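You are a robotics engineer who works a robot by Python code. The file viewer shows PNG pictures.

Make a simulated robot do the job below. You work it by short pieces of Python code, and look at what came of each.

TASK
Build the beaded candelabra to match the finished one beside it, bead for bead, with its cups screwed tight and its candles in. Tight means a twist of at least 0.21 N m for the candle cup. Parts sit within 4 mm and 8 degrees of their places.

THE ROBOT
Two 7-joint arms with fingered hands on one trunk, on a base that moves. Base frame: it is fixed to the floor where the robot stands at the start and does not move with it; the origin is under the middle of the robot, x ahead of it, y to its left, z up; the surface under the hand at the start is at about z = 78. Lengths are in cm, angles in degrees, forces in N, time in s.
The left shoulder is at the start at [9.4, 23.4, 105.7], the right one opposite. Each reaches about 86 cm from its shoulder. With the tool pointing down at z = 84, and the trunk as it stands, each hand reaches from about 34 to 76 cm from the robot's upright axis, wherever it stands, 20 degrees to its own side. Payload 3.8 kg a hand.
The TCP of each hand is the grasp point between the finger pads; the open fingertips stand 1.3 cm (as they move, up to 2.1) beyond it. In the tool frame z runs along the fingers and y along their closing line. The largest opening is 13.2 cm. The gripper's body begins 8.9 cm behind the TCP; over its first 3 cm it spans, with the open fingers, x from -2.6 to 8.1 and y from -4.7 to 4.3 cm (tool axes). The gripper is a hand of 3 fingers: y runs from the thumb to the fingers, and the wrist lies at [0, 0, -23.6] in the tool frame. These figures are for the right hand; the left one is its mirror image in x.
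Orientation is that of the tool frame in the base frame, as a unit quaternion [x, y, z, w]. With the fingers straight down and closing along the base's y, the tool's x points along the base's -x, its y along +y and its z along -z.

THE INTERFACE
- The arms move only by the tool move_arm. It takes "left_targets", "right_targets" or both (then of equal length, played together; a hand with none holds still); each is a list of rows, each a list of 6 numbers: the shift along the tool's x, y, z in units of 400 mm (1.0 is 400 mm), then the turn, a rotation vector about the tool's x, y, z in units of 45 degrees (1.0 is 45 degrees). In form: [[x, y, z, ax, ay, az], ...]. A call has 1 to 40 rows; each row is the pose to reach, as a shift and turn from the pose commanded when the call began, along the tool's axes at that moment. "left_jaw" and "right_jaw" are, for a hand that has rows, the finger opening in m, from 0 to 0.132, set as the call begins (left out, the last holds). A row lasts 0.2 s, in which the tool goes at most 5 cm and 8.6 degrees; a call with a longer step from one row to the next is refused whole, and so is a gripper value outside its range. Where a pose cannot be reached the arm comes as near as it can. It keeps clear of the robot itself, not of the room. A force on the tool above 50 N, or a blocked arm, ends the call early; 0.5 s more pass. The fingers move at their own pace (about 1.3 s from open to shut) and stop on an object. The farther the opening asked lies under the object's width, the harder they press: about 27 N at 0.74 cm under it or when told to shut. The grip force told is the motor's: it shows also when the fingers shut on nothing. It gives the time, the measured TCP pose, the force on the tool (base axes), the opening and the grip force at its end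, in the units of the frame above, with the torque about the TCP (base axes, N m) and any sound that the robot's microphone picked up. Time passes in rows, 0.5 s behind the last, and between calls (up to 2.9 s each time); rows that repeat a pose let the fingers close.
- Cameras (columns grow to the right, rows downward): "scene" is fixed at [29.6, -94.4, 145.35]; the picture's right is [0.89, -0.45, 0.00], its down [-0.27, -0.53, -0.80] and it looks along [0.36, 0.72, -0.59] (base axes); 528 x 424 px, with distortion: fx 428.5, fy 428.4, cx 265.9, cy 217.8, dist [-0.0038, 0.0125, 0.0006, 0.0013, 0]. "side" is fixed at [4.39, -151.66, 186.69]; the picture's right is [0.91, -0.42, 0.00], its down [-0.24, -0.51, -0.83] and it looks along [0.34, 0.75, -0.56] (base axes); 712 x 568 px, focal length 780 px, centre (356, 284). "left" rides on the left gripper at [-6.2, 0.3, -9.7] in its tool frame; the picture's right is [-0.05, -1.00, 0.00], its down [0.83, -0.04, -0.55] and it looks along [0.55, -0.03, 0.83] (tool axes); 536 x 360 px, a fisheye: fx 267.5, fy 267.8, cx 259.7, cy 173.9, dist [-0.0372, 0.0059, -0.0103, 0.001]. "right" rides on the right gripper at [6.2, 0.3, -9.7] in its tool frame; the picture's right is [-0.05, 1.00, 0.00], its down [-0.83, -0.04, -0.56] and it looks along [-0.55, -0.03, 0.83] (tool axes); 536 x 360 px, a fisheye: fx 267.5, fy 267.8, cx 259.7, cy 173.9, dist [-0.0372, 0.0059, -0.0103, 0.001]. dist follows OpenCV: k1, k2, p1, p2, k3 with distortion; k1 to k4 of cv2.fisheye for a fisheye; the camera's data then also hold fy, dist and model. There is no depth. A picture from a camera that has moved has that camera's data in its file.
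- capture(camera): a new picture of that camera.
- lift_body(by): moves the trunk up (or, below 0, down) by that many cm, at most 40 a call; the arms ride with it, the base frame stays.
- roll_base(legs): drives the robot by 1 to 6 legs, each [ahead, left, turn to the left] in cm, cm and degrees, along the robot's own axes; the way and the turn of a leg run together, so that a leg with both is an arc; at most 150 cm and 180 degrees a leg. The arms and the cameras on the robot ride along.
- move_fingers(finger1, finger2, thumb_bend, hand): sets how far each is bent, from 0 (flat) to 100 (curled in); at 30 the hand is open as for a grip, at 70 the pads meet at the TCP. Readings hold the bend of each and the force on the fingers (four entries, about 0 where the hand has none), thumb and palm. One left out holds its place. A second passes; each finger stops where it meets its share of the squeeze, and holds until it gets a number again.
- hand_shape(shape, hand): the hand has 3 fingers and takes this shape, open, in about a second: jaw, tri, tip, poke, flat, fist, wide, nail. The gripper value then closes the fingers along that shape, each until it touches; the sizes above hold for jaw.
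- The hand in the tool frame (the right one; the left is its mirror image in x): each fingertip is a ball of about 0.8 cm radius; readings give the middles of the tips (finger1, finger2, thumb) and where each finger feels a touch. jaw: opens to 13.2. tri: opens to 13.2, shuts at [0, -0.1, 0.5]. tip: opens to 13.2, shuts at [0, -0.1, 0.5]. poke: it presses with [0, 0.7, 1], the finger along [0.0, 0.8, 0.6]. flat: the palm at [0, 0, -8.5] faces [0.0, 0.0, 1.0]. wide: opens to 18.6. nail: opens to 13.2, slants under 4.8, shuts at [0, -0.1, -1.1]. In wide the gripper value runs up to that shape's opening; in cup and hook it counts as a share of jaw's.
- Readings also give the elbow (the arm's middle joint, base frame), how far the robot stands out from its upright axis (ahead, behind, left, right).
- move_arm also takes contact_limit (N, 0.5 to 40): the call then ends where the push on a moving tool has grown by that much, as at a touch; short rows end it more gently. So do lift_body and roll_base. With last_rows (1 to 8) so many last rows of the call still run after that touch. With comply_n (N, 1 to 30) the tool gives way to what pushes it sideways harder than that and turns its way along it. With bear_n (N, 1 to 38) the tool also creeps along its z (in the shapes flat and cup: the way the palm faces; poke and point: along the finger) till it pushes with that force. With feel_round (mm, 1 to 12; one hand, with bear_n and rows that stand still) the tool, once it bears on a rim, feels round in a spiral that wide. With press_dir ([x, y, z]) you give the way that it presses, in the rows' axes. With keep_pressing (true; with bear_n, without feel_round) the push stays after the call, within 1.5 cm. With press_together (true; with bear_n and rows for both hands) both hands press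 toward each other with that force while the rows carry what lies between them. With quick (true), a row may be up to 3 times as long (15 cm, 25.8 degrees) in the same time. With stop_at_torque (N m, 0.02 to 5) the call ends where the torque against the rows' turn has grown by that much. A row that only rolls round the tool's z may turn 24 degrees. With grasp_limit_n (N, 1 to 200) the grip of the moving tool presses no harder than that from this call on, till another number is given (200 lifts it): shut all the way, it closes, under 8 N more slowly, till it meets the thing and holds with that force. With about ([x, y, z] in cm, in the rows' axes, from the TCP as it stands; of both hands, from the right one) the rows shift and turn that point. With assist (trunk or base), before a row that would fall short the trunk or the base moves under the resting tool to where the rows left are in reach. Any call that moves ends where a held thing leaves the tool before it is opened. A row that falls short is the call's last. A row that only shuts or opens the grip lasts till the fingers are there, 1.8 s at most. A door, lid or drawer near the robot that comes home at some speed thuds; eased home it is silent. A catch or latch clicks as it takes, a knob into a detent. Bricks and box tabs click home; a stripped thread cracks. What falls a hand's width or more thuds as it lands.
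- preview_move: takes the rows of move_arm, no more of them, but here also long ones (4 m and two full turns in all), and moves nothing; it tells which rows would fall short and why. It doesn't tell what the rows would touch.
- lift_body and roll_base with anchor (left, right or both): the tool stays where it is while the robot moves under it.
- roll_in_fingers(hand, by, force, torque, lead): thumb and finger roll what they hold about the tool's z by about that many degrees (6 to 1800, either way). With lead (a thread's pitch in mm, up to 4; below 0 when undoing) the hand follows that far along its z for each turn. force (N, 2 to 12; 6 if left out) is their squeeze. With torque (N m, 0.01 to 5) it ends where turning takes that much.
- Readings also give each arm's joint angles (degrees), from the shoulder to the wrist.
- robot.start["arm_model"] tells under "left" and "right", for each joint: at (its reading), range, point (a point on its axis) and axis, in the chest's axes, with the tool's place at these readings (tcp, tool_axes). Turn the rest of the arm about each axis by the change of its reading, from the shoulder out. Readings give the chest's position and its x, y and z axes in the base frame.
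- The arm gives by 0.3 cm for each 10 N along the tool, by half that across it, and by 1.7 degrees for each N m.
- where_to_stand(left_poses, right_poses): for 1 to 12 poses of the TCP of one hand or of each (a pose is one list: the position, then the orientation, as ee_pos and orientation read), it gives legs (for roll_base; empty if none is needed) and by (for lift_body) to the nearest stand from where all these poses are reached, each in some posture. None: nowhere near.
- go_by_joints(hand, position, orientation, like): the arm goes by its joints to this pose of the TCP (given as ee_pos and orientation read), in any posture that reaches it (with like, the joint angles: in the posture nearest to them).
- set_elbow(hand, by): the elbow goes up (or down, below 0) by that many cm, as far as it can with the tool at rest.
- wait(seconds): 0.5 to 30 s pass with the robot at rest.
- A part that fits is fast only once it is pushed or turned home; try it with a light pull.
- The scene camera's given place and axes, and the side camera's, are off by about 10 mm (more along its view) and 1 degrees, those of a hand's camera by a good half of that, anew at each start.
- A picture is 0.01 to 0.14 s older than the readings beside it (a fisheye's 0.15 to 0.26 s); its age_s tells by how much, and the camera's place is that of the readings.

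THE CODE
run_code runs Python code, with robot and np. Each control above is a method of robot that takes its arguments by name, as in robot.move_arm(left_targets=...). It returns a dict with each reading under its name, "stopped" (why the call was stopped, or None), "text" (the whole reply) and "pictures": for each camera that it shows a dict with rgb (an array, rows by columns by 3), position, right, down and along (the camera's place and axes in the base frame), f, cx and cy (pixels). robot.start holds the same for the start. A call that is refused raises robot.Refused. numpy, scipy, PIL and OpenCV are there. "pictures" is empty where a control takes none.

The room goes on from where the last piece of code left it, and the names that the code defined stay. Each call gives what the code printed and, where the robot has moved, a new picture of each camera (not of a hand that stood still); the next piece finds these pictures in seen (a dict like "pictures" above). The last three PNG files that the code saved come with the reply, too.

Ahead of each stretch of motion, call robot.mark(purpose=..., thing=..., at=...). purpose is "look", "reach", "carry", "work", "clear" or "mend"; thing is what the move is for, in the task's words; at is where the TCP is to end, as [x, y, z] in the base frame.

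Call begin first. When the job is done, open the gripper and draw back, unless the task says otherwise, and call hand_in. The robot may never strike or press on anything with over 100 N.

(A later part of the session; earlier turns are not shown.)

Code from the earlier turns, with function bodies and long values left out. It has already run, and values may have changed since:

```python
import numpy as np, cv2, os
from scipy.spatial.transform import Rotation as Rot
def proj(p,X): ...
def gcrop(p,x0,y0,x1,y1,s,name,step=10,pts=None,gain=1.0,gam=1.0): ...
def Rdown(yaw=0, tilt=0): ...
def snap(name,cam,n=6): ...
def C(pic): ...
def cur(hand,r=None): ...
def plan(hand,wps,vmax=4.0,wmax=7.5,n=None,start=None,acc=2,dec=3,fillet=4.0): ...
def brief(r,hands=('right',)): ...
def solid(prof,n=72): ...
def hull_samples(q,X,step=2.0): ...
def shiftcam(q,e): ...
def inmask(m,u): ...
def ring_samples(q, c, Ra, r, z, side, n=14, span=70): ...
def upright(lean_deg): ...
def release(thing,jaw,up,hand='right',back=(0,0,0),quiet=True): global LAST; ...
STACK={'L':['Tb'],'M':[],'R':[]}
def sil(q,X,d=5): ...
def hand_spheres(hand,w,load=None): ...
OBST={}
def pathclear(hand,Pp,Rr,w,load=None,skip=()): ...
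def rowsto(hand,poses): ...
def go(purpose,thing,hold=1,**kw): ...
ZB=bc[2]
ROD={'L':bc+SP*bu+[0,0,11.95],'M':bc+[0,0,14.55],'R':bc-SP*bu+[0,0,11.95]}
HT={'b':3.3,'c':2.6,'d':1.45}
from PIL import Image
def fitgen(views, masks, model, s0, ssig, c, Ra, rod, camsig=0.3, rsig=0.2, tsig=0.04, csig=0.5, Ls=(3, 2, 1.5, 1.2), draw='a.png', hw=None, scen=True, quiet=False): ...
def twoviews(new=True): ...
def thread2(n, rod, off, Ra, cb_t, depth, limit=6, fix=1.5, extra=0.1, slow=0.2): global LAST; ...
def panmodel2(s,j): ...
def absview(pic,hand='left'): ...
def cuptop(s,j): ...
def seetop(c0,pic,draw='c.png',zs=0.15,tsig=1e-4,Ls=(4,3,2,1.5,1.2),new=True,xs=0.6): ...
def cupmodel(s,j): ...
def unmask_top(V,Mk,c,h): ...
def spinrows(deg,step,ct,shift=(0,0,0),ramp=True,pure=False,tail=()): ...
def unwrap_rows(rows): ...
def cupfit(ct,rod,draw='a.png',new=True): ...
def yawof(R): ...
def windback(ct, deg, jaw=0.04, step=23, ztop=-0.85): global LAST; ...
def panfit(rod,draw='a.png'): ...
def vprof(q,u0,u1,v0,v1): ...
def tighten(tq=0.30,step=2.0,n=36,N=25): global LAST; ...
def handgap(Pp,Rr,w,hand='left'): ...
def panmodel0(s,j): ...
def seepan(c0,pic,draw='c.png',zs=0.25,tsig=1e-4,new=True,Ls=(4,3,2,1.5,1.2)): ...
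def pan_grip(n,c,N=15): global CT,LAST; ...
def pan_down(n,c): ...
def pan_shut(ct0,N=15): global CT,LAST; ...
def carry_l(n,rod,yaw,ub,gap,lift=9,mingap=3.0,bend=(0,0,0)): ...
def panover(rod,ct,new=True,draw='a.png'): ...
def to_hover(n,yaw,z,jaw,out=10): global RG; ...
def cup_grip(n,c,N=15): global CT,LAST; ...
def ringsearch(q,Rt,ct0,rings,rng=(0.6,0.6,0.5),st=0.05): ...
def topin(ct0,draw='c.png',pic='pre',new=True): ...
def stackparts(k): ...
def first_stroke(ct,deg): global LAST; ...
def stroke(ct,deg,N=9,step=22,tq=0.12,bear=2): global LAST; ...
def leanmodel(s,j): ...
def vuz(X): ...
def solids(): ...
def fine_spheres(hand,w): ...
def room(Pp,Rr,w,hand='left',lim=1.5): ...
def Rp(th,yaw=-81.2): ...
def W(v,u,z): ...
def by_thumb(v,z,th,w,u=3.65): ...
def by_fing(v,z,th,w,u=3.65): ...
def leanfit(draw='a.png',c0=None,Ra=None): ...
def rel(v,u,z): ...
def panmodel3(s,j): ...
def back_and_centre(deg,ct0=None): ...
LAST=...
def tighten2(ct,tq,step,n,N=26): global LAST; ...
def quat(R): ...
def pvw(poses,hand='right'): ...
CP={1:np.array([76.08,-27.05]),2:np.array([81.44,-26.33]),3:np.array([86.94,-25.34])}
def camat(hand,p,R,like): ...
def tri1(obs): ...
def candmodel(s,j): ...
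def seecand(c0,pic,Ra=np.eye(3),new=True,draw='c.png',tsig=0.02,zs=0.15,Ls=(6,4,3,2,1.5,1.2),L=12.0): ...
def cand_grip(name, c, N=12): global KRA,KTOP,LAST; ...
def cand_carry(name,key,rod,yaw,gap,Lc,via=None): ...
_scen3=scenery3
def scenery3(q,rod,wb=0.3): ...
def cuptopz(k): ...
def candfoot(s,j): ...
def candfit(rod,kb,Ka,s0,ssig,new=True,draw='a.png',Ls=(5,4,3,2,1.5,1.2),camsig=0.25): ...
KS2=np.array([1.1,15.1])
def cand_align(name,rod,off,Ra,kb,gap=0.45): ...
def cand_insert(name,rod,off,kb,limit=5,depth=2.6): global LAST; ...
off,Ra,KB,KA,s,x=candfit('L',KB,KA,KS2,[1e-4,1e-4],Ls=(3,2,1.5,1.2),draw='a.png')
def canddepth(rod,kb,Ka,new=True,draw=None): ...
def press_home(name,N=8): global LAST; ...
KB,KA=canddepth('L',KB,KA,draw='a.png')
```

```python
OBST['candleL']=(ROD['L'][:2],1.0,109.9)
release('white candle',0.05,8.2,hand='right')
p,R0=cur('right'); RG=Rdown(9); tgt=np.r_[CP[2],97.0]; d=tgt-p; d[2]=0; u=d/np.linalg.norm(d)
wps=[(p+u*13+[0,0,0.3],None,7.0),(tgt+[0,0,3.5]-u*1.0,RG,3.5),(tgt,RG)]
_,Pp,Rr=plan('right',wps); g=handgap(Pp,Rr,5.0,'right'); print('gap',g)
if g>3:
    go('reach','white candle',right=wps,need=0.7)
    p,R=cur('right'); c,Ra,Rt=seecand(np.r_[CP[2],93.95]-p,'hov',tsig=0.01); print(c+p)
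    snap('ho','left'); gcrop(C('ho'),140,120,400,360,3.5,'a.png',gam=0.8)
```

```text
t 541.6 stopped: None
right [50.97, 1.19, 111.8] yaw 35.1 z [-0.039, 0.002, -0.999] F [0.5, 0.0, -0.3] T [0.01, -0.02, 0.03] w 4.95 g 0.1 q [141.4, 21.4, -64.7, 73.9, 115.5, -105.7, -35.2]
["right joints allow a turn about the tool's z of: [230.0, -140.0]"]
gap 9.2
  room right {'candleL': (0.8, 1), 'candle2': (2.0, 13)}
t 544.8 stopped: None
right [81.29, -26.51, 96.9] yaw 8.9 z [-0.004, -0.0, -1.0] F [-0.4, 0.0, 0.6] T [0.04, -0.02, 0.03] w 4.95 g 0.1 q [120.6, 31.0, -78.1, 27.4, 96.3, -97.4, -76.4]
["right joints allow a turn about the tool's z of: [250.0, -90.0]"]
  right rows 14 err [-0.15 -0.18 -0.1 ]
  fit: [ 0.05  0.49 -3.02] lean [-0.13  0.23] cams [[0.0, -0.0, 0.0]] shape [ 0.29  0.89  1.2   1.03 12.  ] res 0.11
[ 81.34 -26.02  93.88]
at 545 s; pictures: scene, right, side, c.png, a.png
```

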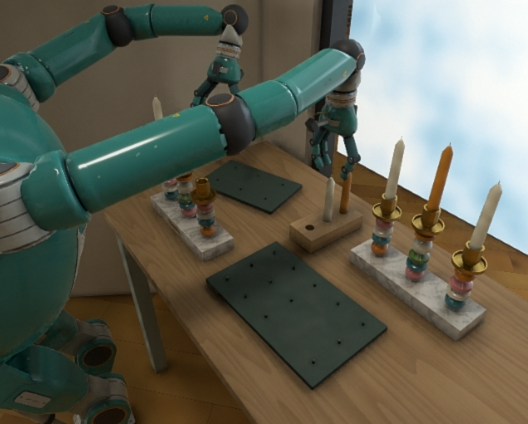

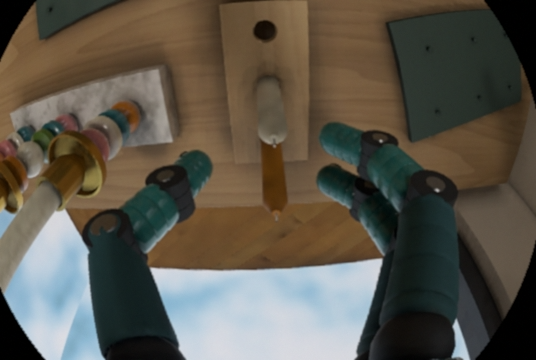

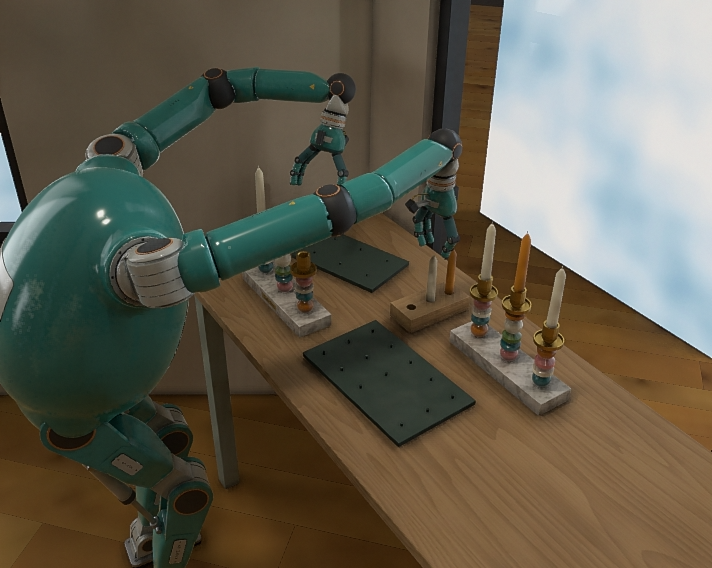

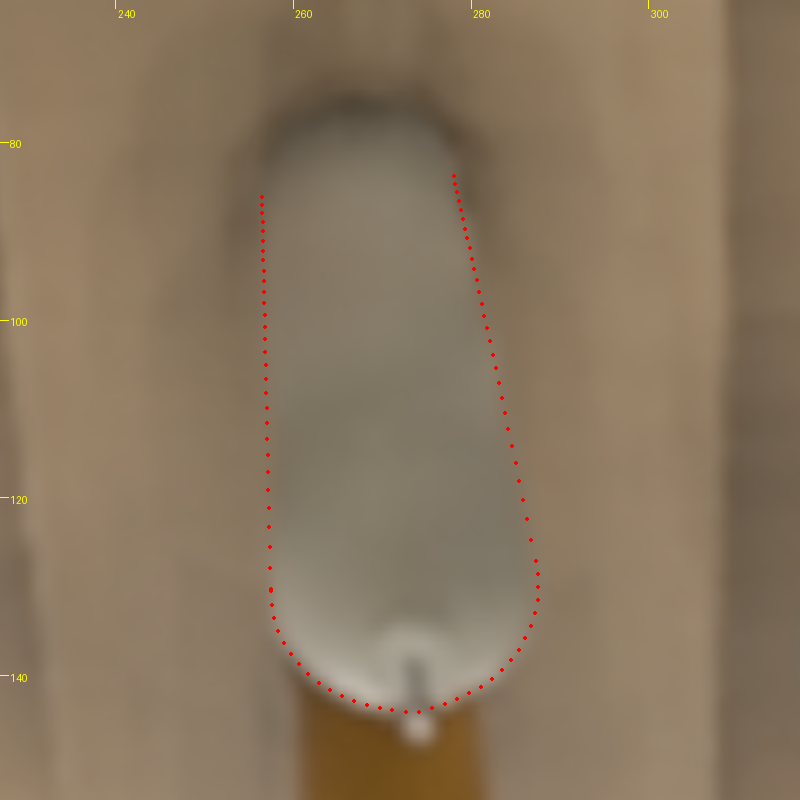

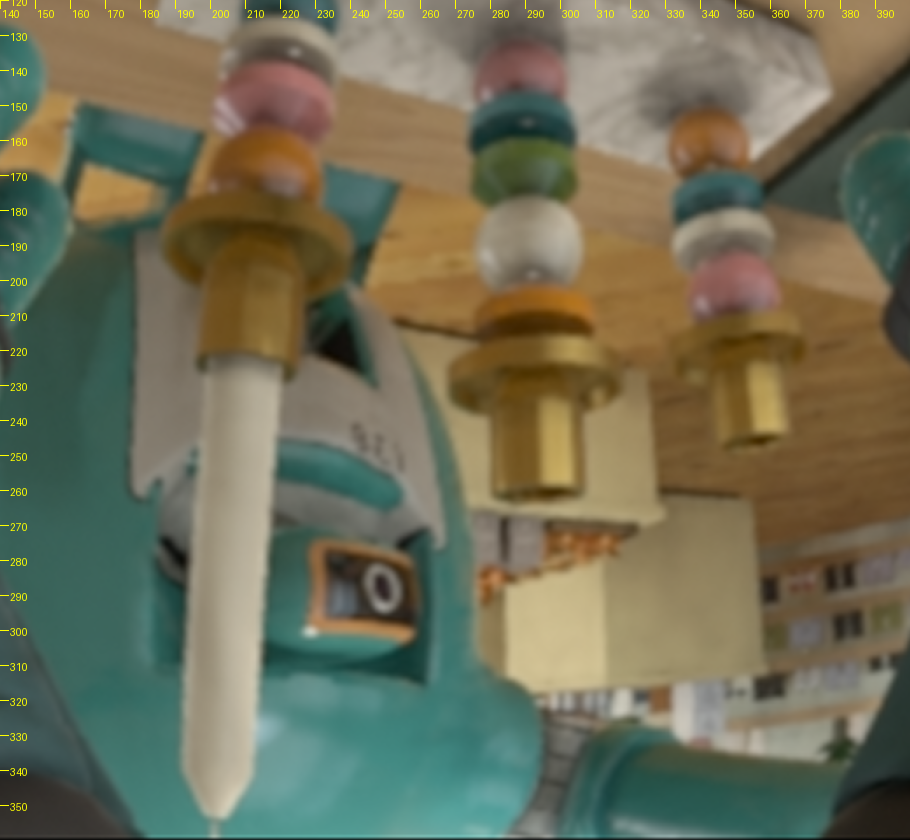

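```python
def cand_carry(name,key,rod,yaw,gap,Lc,via=None):
    p,R0=cur('right'); R=Rot.from_euler('z',yaw-yawof(R0),degrees=True).as_matrix()@R0; ax=R0.T@[0,0,1.0]
    g=KTOP-5.5*KRA[:,2]; kb=g-(Lc-5.5)*ax
    tgt=np.r_[ROD[rod][:2],cuptopz(rod)+gap]-R@kb; OBST.pop(key,None)
    load=[np.r_[g-z*ax,1.1] for z in np.arange(-4.5,Lc-6.4,1.5)]+[np.r_[kb+1.1*ax,1.1]]
    d=tgt-p; d[2]=0; L=np.linalg.norm(d); u=d/L
    wps=[(p+[0,0,4.8],R0,0.7),(p+[0,0,12]+u*3.5,None,6.0),(np.r_[(tgt-u*11)[:2] if via is None else via,tgt[2]+1.8],None,7.0),(tgt+[0,0,1.5],R,2.0),(tgt,R)]
    _,Pp,Rr=plan('right',wps,3.6,acc=3); Sx=hand_spheres('right',1.0,load); po,Ro=cur('left'); So=hand_spheres('left',11); Xo=po+So[:,:3]@Ro.T
    g=min((np.linalg.norm((a+Sx[:,:3]@A.T)[:,None]-Xo[None],axis=2)-Sx[:,3][:,None]-So[:,3][None]).min() for a,A in zip(Pp,Rr)); print('  gap to left hand %.1f'%g,handgap(Pp,Rr,1.0,'right'))
    if g<3: raise RuntimeError('too close')
    go('carry',name,right=wps,vmax=3.6,acc=3,load=load,need=0.6); print('  ',LAST['right_fingertips'],LAST['right_finger forces'])
    return kb,R0.T@np.eye(3)
if cand_grip('white candle',c,N=14):
    kb,Ka=cand_carry('white candle','candle2','R',22,1.2,15.1)
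    off,Ra,KB,KA,s,x=candfit('R',kb,Ka,KS2,[1e-4,1e-4],Ls=(7,5,4,3,2,1.5,1.2))
```

```text
t 546.4 stopped: None
right [81.29, -26.23, 88.85] yaw 8.9 z [0.002, -0.002, -1.0] F [-0.1, 0.5, 0.1] T [0.02, -0.01, 0.01] w 4.95 g 0.0 q [112.8, 31.7, -77.1, 34.1, 93.4, -90.1, -72.7]
["right joints allow a turn about the tool's z of: [240.0, -100.0]"]
  right rows 6 err [-0.08 -0.02 -0.03]
  fit: [0.06 0.14 4.76] lean [0.28 0.1 ] cams [[-0.0, 0.0, 0.0]] shape [ 0.29  0.89  1.2   1.03 12.  ] res 0.19
  grip point in tool [-0.06  0.12  0.74]
t 548.5 stopped: None
right [81.3, -26.23, 88.9] yaw 8.9 z [0.004, -0.002, -1.0] F [0.1, 1.1, 0.6] T [0.0, -0.01, 0.01] w 0.91 g 8.5 q [112.8, 31.8, -77.1, 34.1, 93.4, -90.1, -72.7]
["right joints allow a turn about the tool's z of: [240.0, -100.0]"]
  tips [[1.19, 1.61, 0.49], [-1.14, 1.31, 0.56], [-0.03, -1.19, 0.35]] ff [3.3, 2.2, 0.0, 0.1, 5.4, 0.0]
waited [5.1, 3.6, 0.0, 0.0, 8.1, 0.0] [[1.19, 1.61, 0.49], [-1.14, 1.31, 0.56], [0.03, -1.07, 0.41]]
  fit: [0.12 0.15 4.69] lean [ 1.48 -0.1 ] cams [[-0.0, -0.0, 0.0]] shape [ 0.29  0.89  1.2   1.03 12.  ] res 0.36
  held: top [-0.15  0.12 -4.69] axis [-0.03 -0.01 -1.  ] [[0.8, 1.12, 0.49], [-0.75, 0.86, 0.38], [0.05, -0.5, 0.38]]
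  gap to left hand 16.7 16.7
  room right {'cupR': (0.9, 13)}
t 552.5 stopped: None
right [53.82, -17.88, 108.1] yaw 21.9 z [0.003, 0.005, -1.0] F [0.2, 0.1, 0.4] T [0.03, 0.01, 0.01] w 0.93 g 10.4 q [132.4, 55.4, -71.0, 105.9, 117.8, -98.4, -29.0]
["right joints allow a turn about the tool's z of: [220.0, -150.0]"]
  right rows 15 err [ 0.08 -0.11  0.08]
   [[1.22, 1.49, 0.61], [-1.14, 1.31, 0.56], [0.03, -1.07, 0.41]] [6.4, 3.9, 0.0, 0.0, 8.8, 0.0]
  fit: [ 0.15 -0.29  4.9 ] lean [-1.51  1.15] cams [[-0.09, -0.13, 0.12], [-0.03, -0.07, 0.0]] shape [ 1.1 15.1] res 0.15
  foot from cup top [ 0.15 -0.29  1.65] in tool [-0.09  0.02 10.17] top in tool [ 0.11  0.5  -4.92]
at 552 s; pictures: scene, right, side, c.png, b.png, a.png
```

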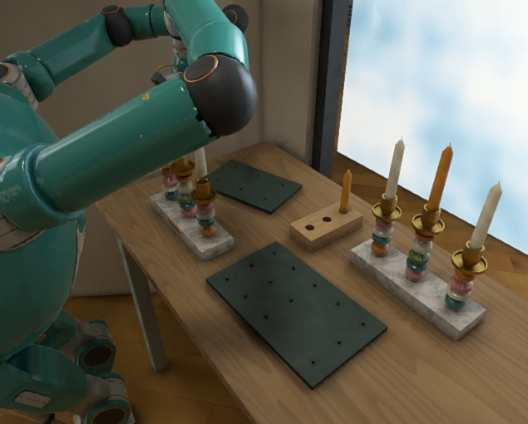

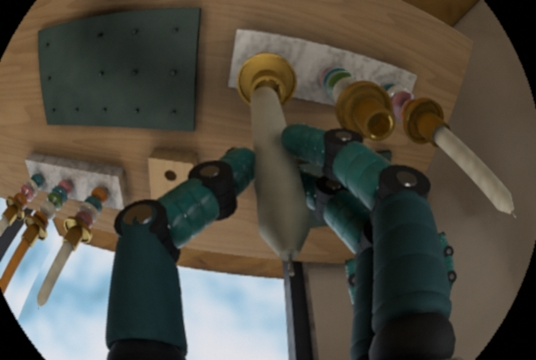

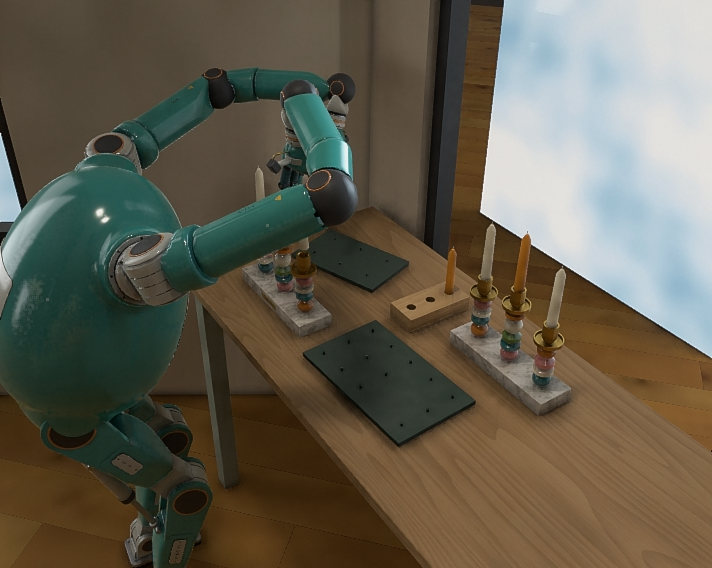

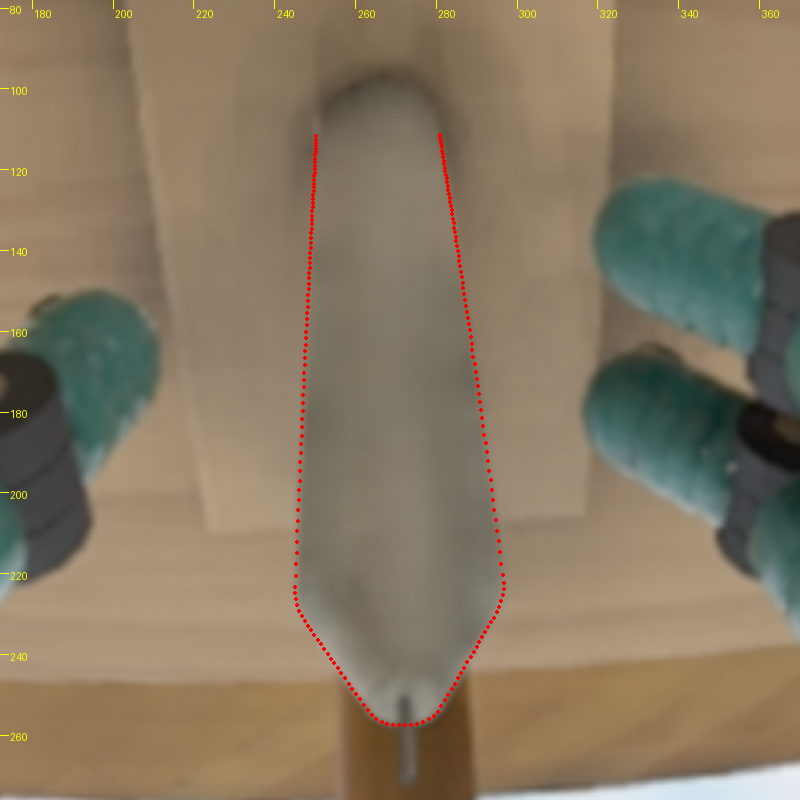

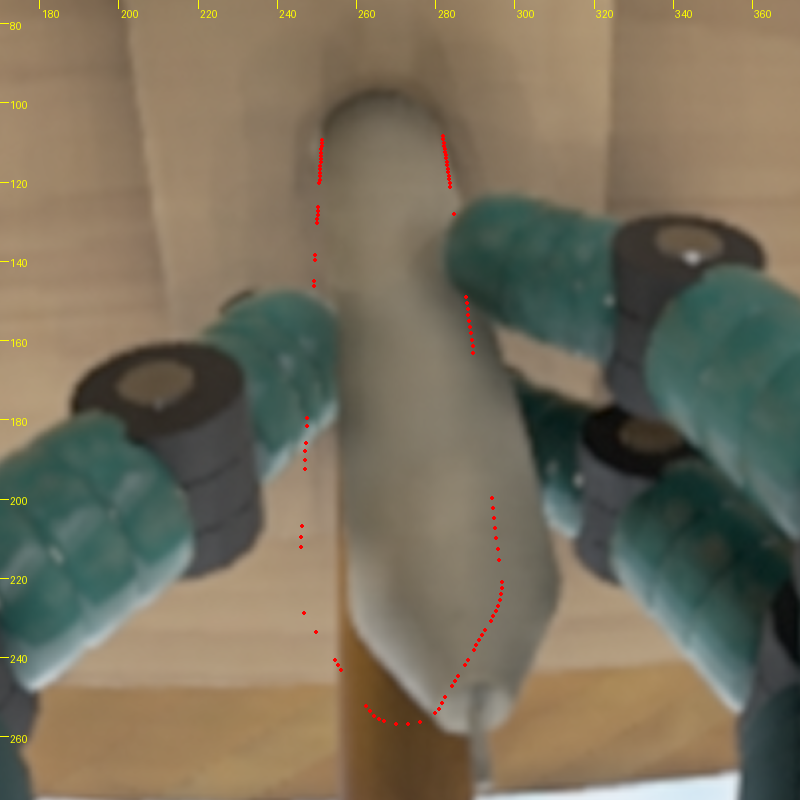

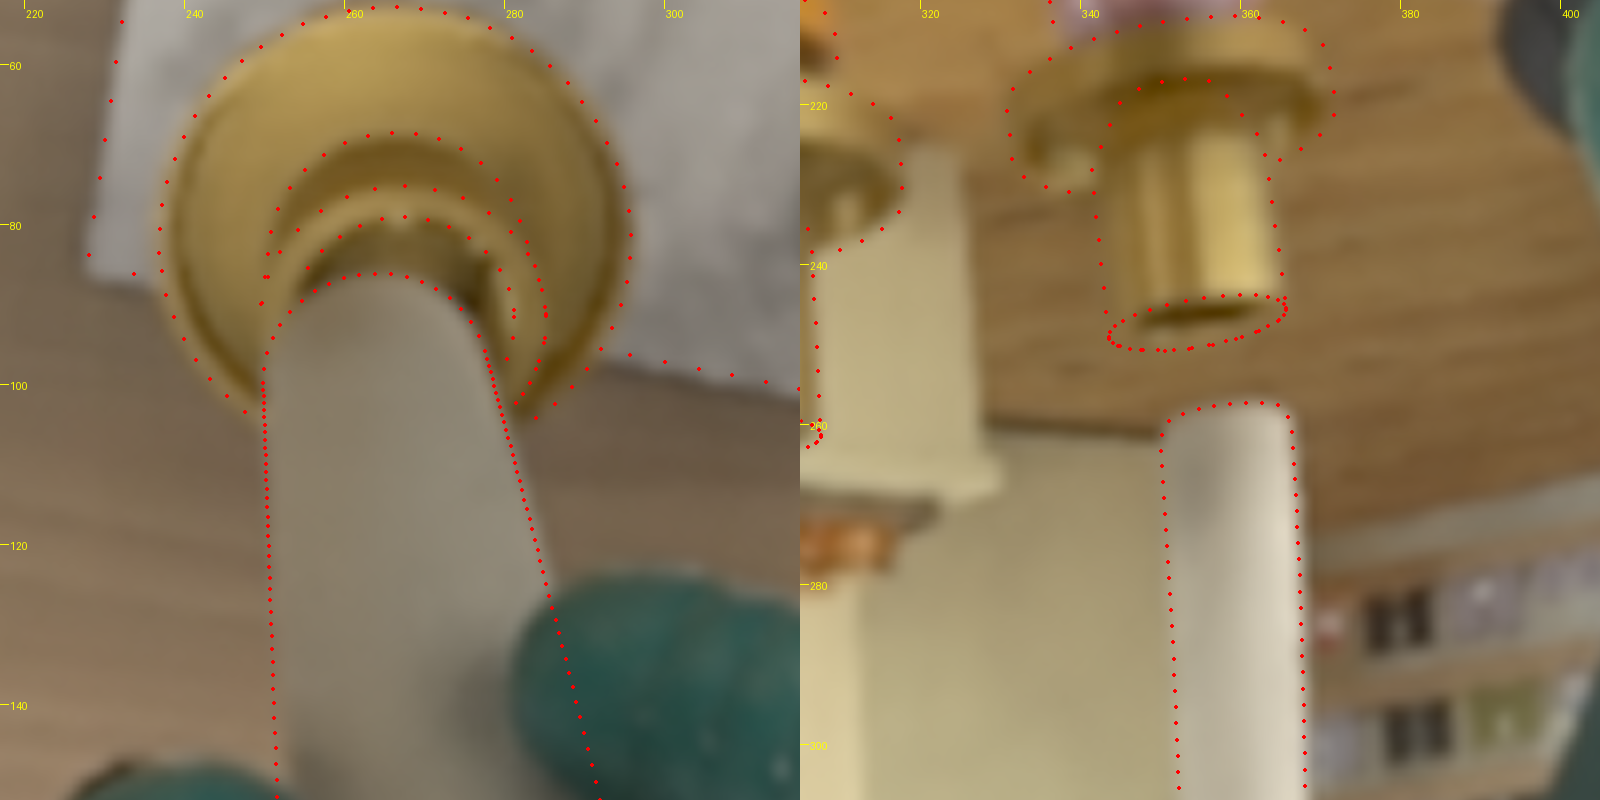

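```python
cand_align('white candle','R',off,Ra,KB)
off,Ra,KB,KA,s,x=candfit('R',KB,KA,KS2,[1e-4,1e-4],Ls=(3,2,1.5,1.2),draw='a.png')
if np.linalg.norm(off[:2])<0.3 and off[2]>0.1:
    cand_insert('white candle','R',off,KB,limit=6,depth=2.62)
    KB,KA=canddepth('R',KB,KA,draw='b.png')
```

```text
t 553.3 stopped: None
right [54.11, -17.76, 106.83] yaw 21.9 z [-0.019, 0.023, -1.0] F [-1.1, -1.0, -0.7] T [0.04, -0.02, 0.0] w 0.93 g 9.8 q [130.4, 55.7, -71.0, 106.5, 117.3, -96.8, -29.4]
["right joints allow a turn about the tool's z of: [220.0, -150.0]"]
  right rows 3 err [ 0.17  0.03 -0.07]
  fit: [ 0.26 -0.01  3.31] lean [1.04 1.09] cams [[-0.2, -0.11, 0.19], [0.15, 0.04, 0.06]] shape [ 1.1 15.1] res 0.17
  foot from cup top [ 0.26 -0.01  0.06] in tool [-0.2  -0.09 10.57] top in tool [-0.44  0.5  -4.52]
at 553 s; pictures: scene, right, side, a.png
```

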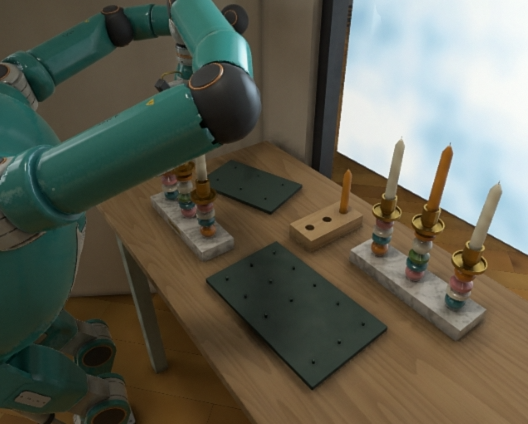

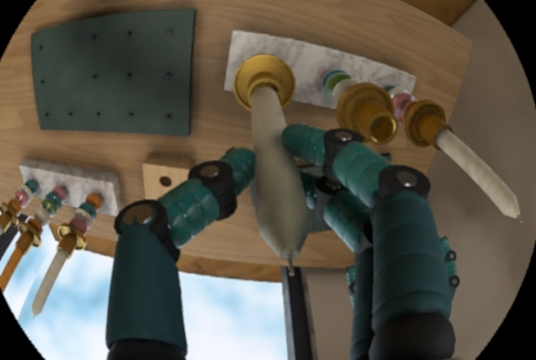

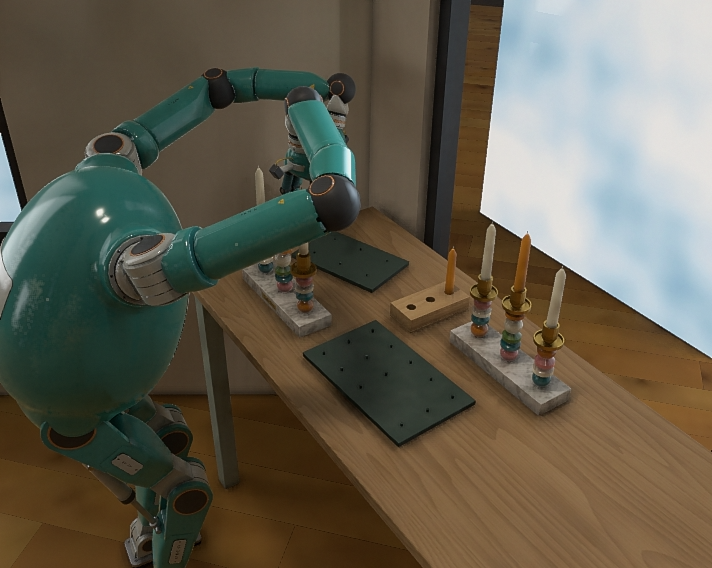

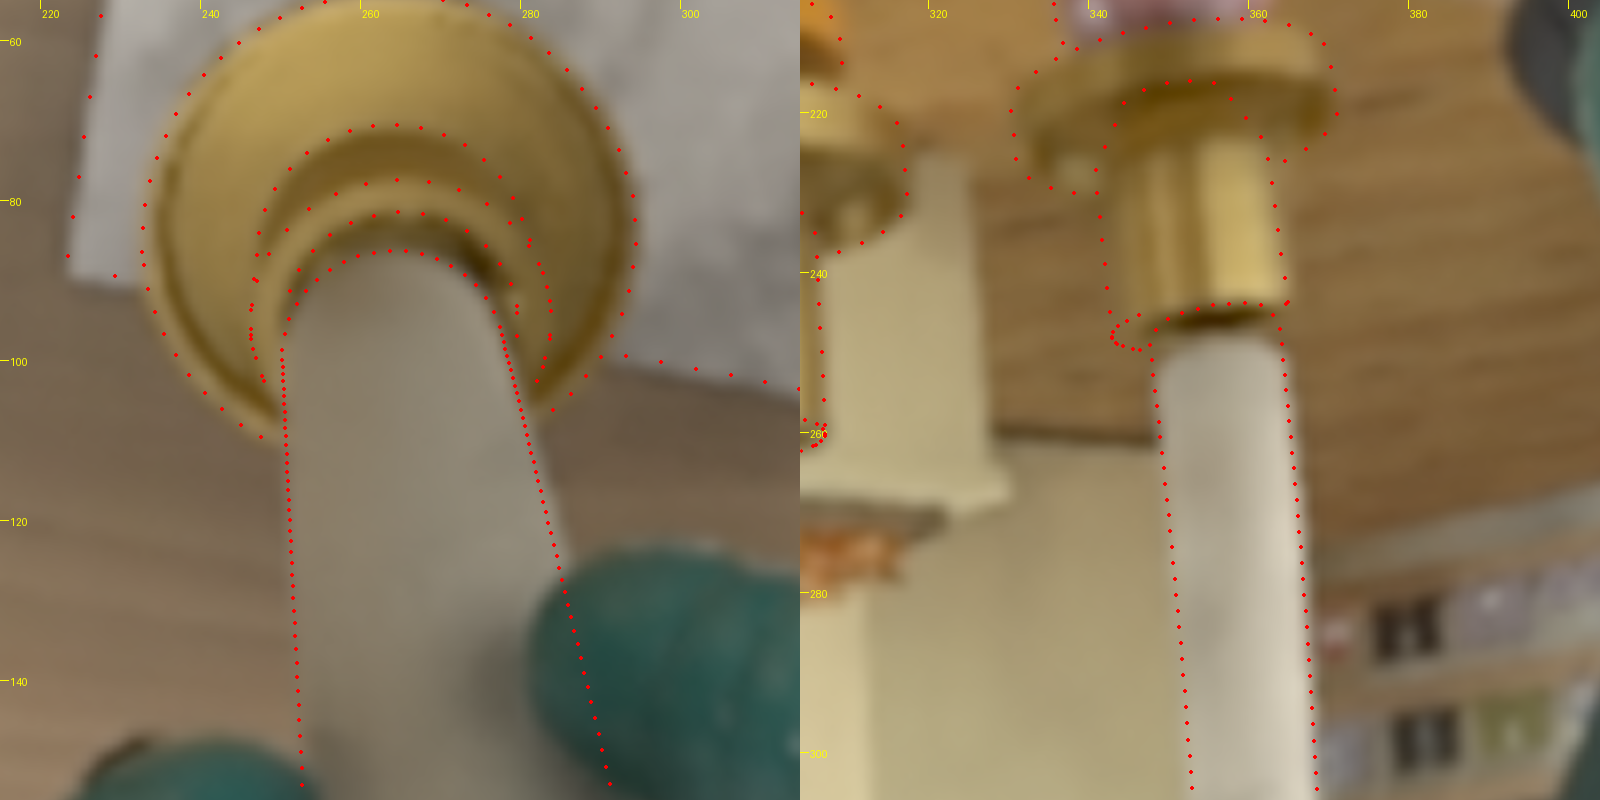

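```python
V,Mk,p,Rt=twoviews(False); KB=np.array([-0.09,0.02,10.17]); KTp=np.array([0.11,0.5,-4.92]); a=(KTp-KB)/15.1
KA=Rot.align_vectors([a],[[0,0,-1.]])[0].as_matrix()@np.diag([-1.,1,-1])
cb=p+x[5:8]+Rt@KB; print('from in-hand place',cb-np.r_[ROD['R'][:2],cuptopz('R')],np.degrees((Rt@a)[:2]))
V2=[shiftcam(V[0],x[5:11]),shiftcam(V[1],x[11:17])]
cb,Ra,x2,s=fitgen(V2,Mk,candfoot,KS2,[1e-4,1e-4],cb,Rt@KA,'R',Ls=(2,1.5,1.2),draw=None,camsig=0.1,tsig=0.02,csig=np.array([0.3,0.3,0.04]))
off=cb-np.r_[ROD['R'][:2],cuptopz('R')]; print(off,Rt.T@(cb-p-x[5:8]-x2[5:8]))
```

```text
from in-hand place [0.13 0.04 0.46] [-0.36  0.06]
  fit: [ 0.2  -0.06  3.7 ] lean [-0.11  0.72] cams [[-0.02, -0.01, 0.07], [-0.1, -0.06, 0.02]] shape [ 1.1 15.1] res 0.15
[ 0.2  -0.06  0.45] [-0.14 -0.1  10.24]
at 553 s; pictures: none, as the robot has not moved
```

```python
cand_insert('white candle','R',np.array([0.17,-0.01,0.45]),KB,limit=6,depth=2.62)
KB,KA=canddepth('R',KB,KA,draw='b.png')
```

```text
t 556.4 stopped: None
right [53.83, -17.7, 103.9] yaw 21.9 z [-0.019, 0.023, -1.0] F [0.5, -1.3, 3.3] T [-0.01, -0.03, 0.01] w 0.97 g 14.1 q [127.5, 55.6, -71.8, 109.8, 114.6, -94.0, -27.9]
["right joints allow a turn about the tool's z of: [220.0, -150.0]"]
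  went down 2.93 of 3.07 [[1.22, 1.49, 0.61], [-1.17, 1.23, 0.38], [0.03, -1.07, 0.41]] [7.9, 5.1, 0.0, 0.0, 12.2, 0.0]
  foot from cup top [ 0.15  0.1  -3.05] lean [0.8  1.64] top above marble 27.25 foot in tool [-0.38 -0.17 10.65]
at 556 s; pictures: scene, right, side, b.png
```

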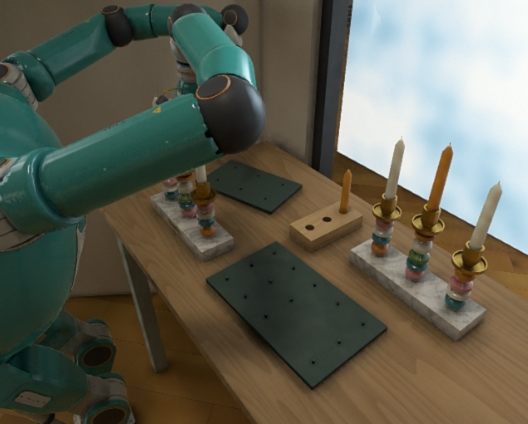

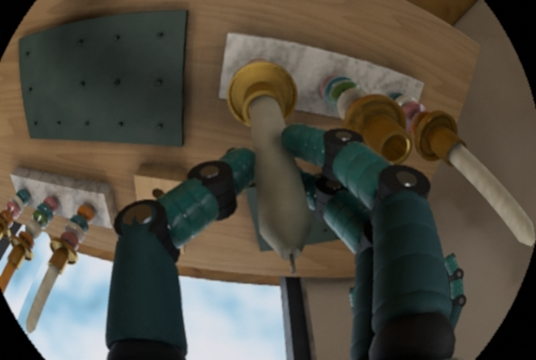

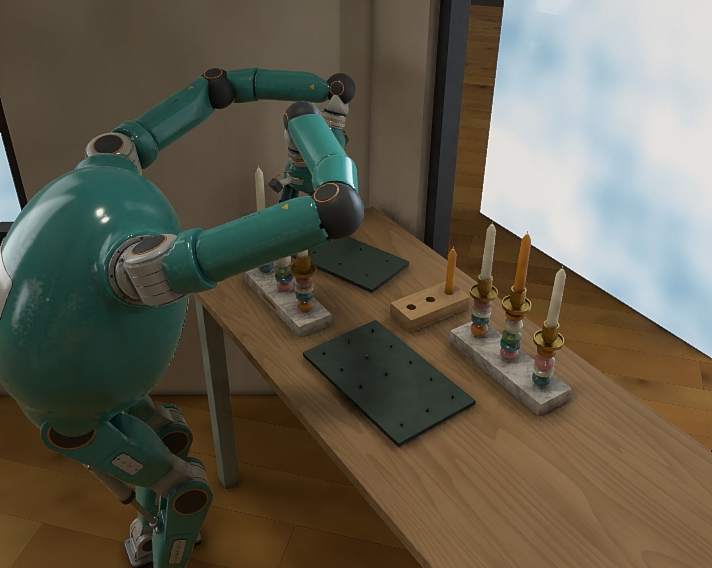

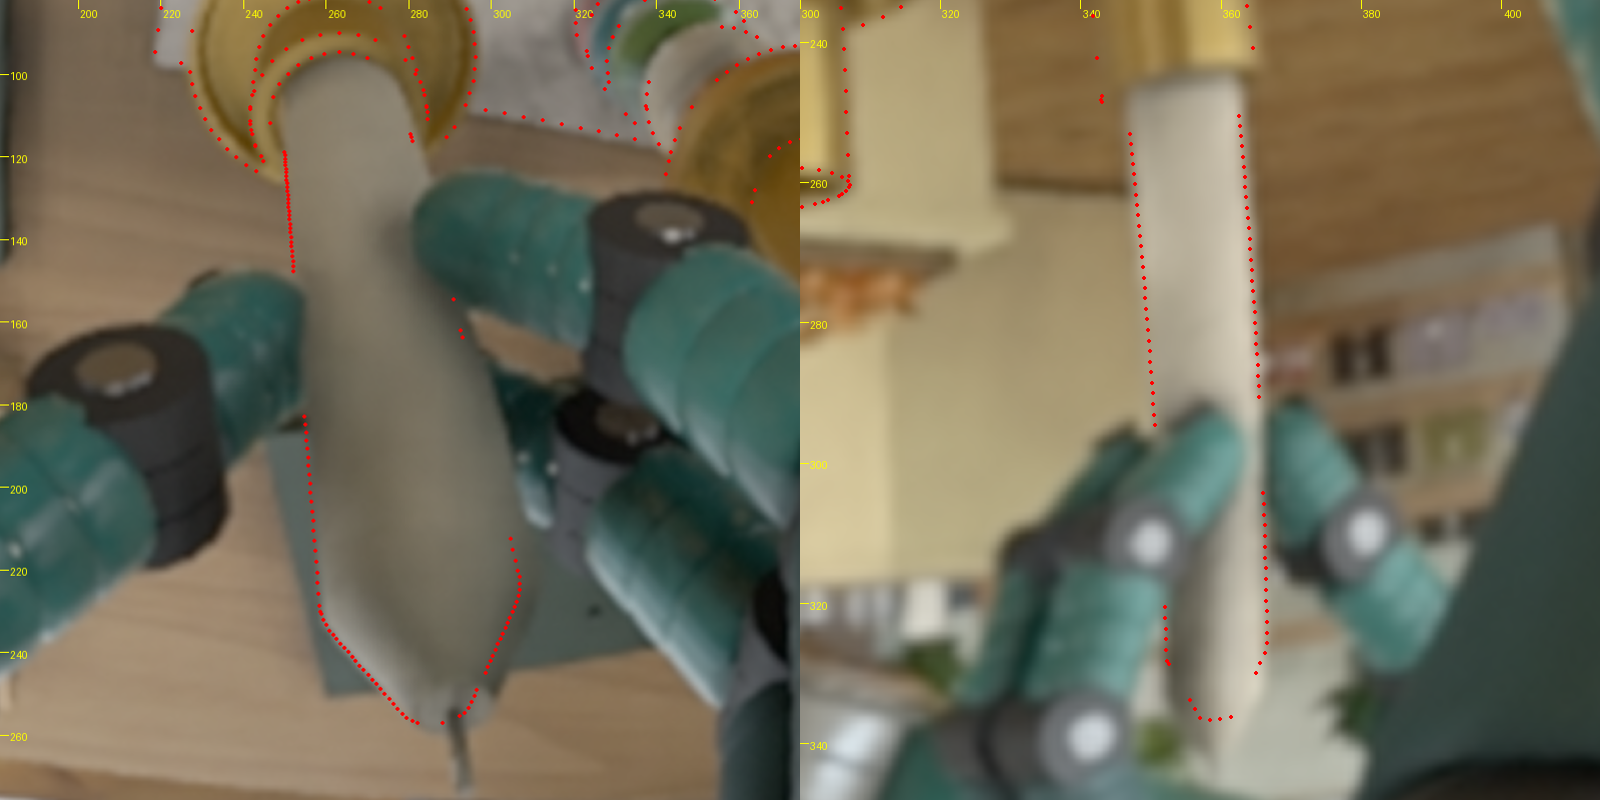

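```python
press_home('white candle',N=9)
OBST['candleR']=(ROD['R'][:2],1.0,109.9)
release('white candle',0.05,8.2,hand='right')
p,R0=cur('right'); RG=Rdown(9,-17); CP[3]=np.array([86.85,-25.2]); tgt=np.r_[CP[3],97.0]-RG@[0,0.2,0.5]*[1,1,0]; d=tgt-p; d[2]=0; u=d/np.linalg.norm(d)
wps=[(p+u*12+[0,0,0.3],None,7.0),(tgt+[0,0,2.5]-u*2.0,RG,3.0),(tgt,RG)]
rows,Pp,Rr=plan('right',wps); print('gap',handgap(Pp,Rr,5.0,'right'),pathclear('right',Pp,Rr,5.0),pvw([(a,b) for a,b in zip(Pp,Rr)]+[(tgt-[0,0,8.3],RG),(tgt-[0,0,3.5],RG)]))
```

```text
t 557.4 stopped: None
right [53.64, -17.59, 103.83] yaw 21.9 z [-0.017, 0.023, -1.0] F [0.5, -1.6, 10.2] T [0.03, 0.01, 0.01] w 0.98 g 20.4 q [127.3, 55.6, -71.8, 109.8, 114.4, -93.9, -27.9]
["right joints allow a turn about the tool's z of: [220.0, -150.0]"]
  sank 0.07 [0.43, -0.78, 7.25] [[1.22, 1.49, 0.61], [-1.17, 1.23, 0.38], [0.03, -1.07, 0.41]] [12.0, 8.0, 0.1, 0.0, 20.1, 0.0]
t 560.8 stopped: None
right [53.79, -17.71, 111.46] yaw 22.0 z [-0.019, 0.023, -1.0] F [-0.9, 0.6, 1.3] T [0.0, 0.01, 0.0] w 4.94 g 0.1 q [133.5, 54.5, -67.4, 101.2, 120.4, -102.7, -30.0]
["right joints allow a turn about the tool's z of: [220.0, -140.0]"]
gap 15.7 {'candleR': (0.8, 1), 'candle3': (1.8, 12)} every row is in reach
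at 561 s; pictures: scene, right, side
```

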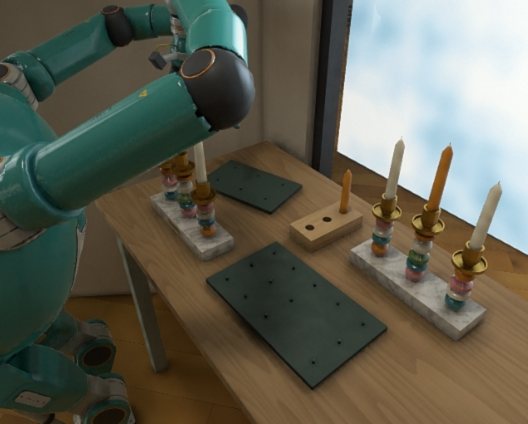

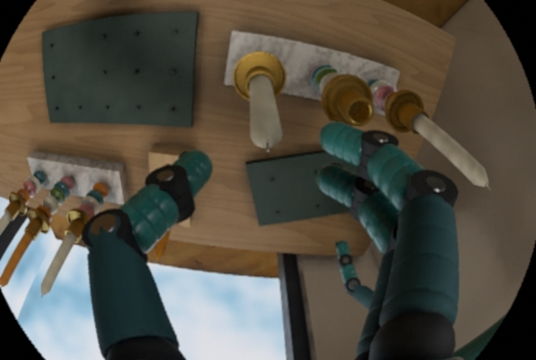

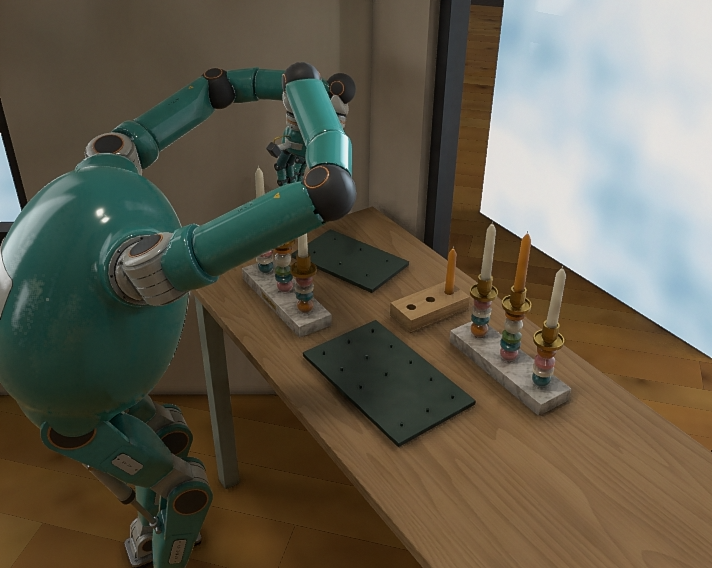

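```python
wps=[(p+u*12+[0,0,0.9],None,7.0),(tgt+[0,0,2.5]-u*2.0,RG,3.0),(tgt,RG)]
go('reach','orange candle',right=wps,need=0.7)
p,R=cur('right'); c,Ra,Rt=seecand(np.r_[CP[3],93.95]-p,'hov',tsig=0.01,Ls=(8,6,4,3,2,1.5,1.2)); print(c+p,LAST['right_elbow'])
```

```text
room right {'candleR': (0.9, 1), 'candle3': (1.8, 12)}
t 564.0 stopped: None
right [86.88, -25.28, 97.18] yaw 9.0 z [0.288, 0.045, -0.957] F [0.7, 0.9, -0.1] T [0.0, 0.01, -0.01] w 4.94 g 0.1 q [117.6, 36.0, -76.4, 39.7, 89.7, -80.2, -69.8]
["right joints allow a turn about the tool's z of: [240.0, -100.0]"]
  right rows 13 err [0.14 0.14 0.18]
  fit: [ 0.1   0.06 -3.55] lean [-0.42  0.11] cams [[-0.0, 0.0, 0.0]] shape [ 0.29  0.89  1.2   1.03 12.  ] res 0.12
[ 86.98 -25.22  93.63] [52.63, -38.12, 116.21]
at 564 s; pictures: scene, right, side, c.png
```

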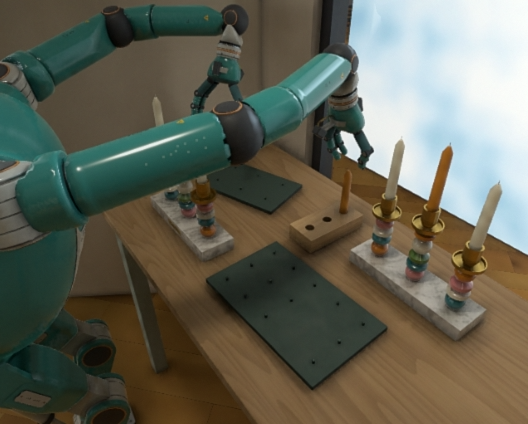

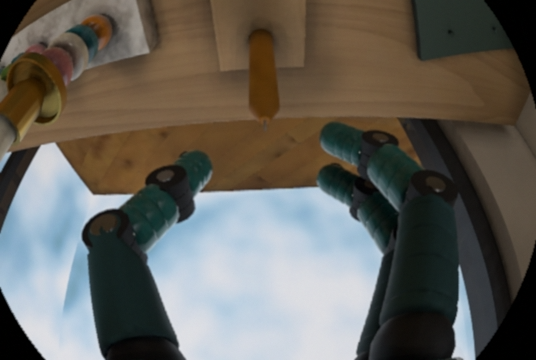

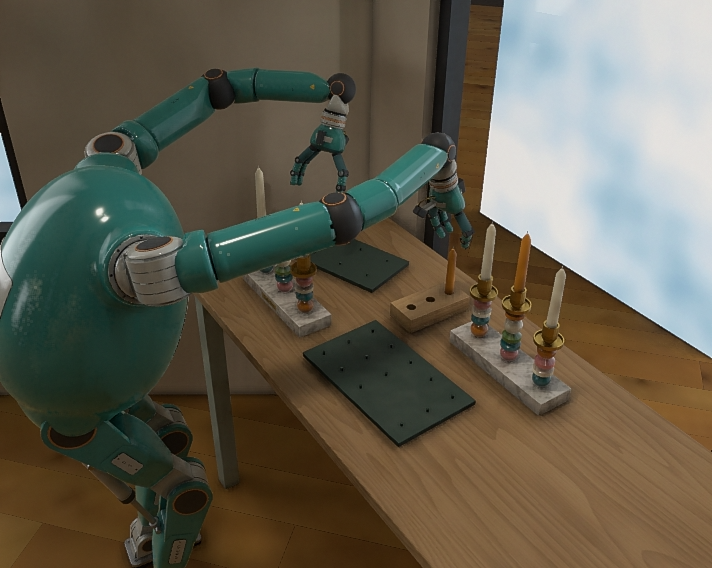

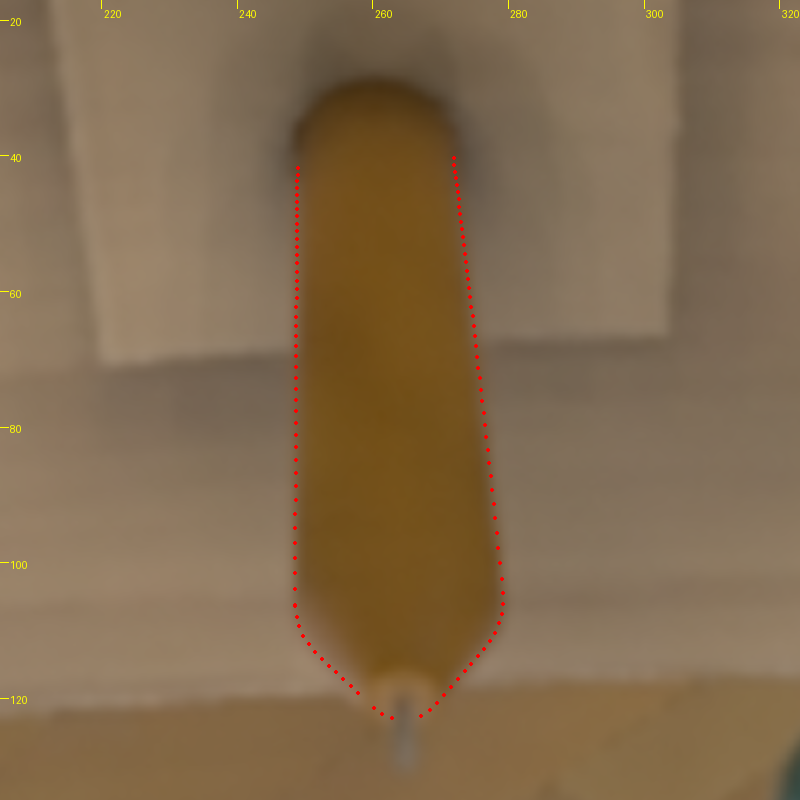

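```python
RG=Rdown(9,-12)
p,R=cur('right'); t=p+c-[0,0,5.5]-RG@[0,0.2,0.5]; print(pvw([(t,RG),(t+[0,0,5.2],RG),(t+[-3,1,12],RG)]))
ok=cand_grip('orange candle',c,N=14)
snap('post','right'); gcrop(C('post'),190,40,350,260,4.5,'a.png',gam=0.8)
```

```text
every row is in reach
t 565.7 stopped: None
right [86.62, -25.61, 88.59] yaw 9.2 z [0.207, 0.035, -0.978] F [0.4, 0.1, 0.7] T [-0.01, -0.05, -0.03] w 4.94 g 0.0 q [111.2, 28.9, -75.4, 28.7, 88.5, -77.9, -75.6]
["right joints allow a turn about the tool's z of: [250.0, -90.0]"]
  right rows 6 err [-0.29 -0.18 -0.03]
  fit: [0.25 0.35 5.14] lean [0.5  0.19] cams [[-0.0, -0.0, -0.0]] shape [ 0.29  0.89  1.2   1.03 12.  ] res 0.10
  grip point in tool [-0.17  0.29  0.4 ]
t 567.8 stopped: None
right [86.63, -25.6, 88.62] yaw 9.2 z [0.207, 0.035, -0.978] F [-0.7, 0.0, -0.4] T [0.03, 0.03, 0.02] w 1.06 g 14.0 q [111.2, 28.9, -75.4, 28.8, 88.6, -77.9, -75.6]
["right joints allow a turn about the tool's z of: [250.0, -90.0]"]
  tips [[1.17, 1.4, 0.5], [-1.26, 0.94, 0.52], [-0.01, -1.36, 0.29]] ff [5.7, 6.0, 0.0, 0.0, 11.3, 0.1]
  fit: [-0.06  0.12  5.27] lean [-1.37 -0.4 ] cams [[0.0, 0.0, -0.0]] shape [ 0.29  0.89  1.2   1.03 12.  ] res 0.10
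  held: top [-1.07  0.14 -5.16] axis [-0.19 -0.   -0.98] [[0.77, 0.96, 0.5], [-0.68, 0.73, 0.45], [0.07, -0.68, 0.3]]
at 568 s; pictures: scene, right, side, c.png, b.png, a.png
```

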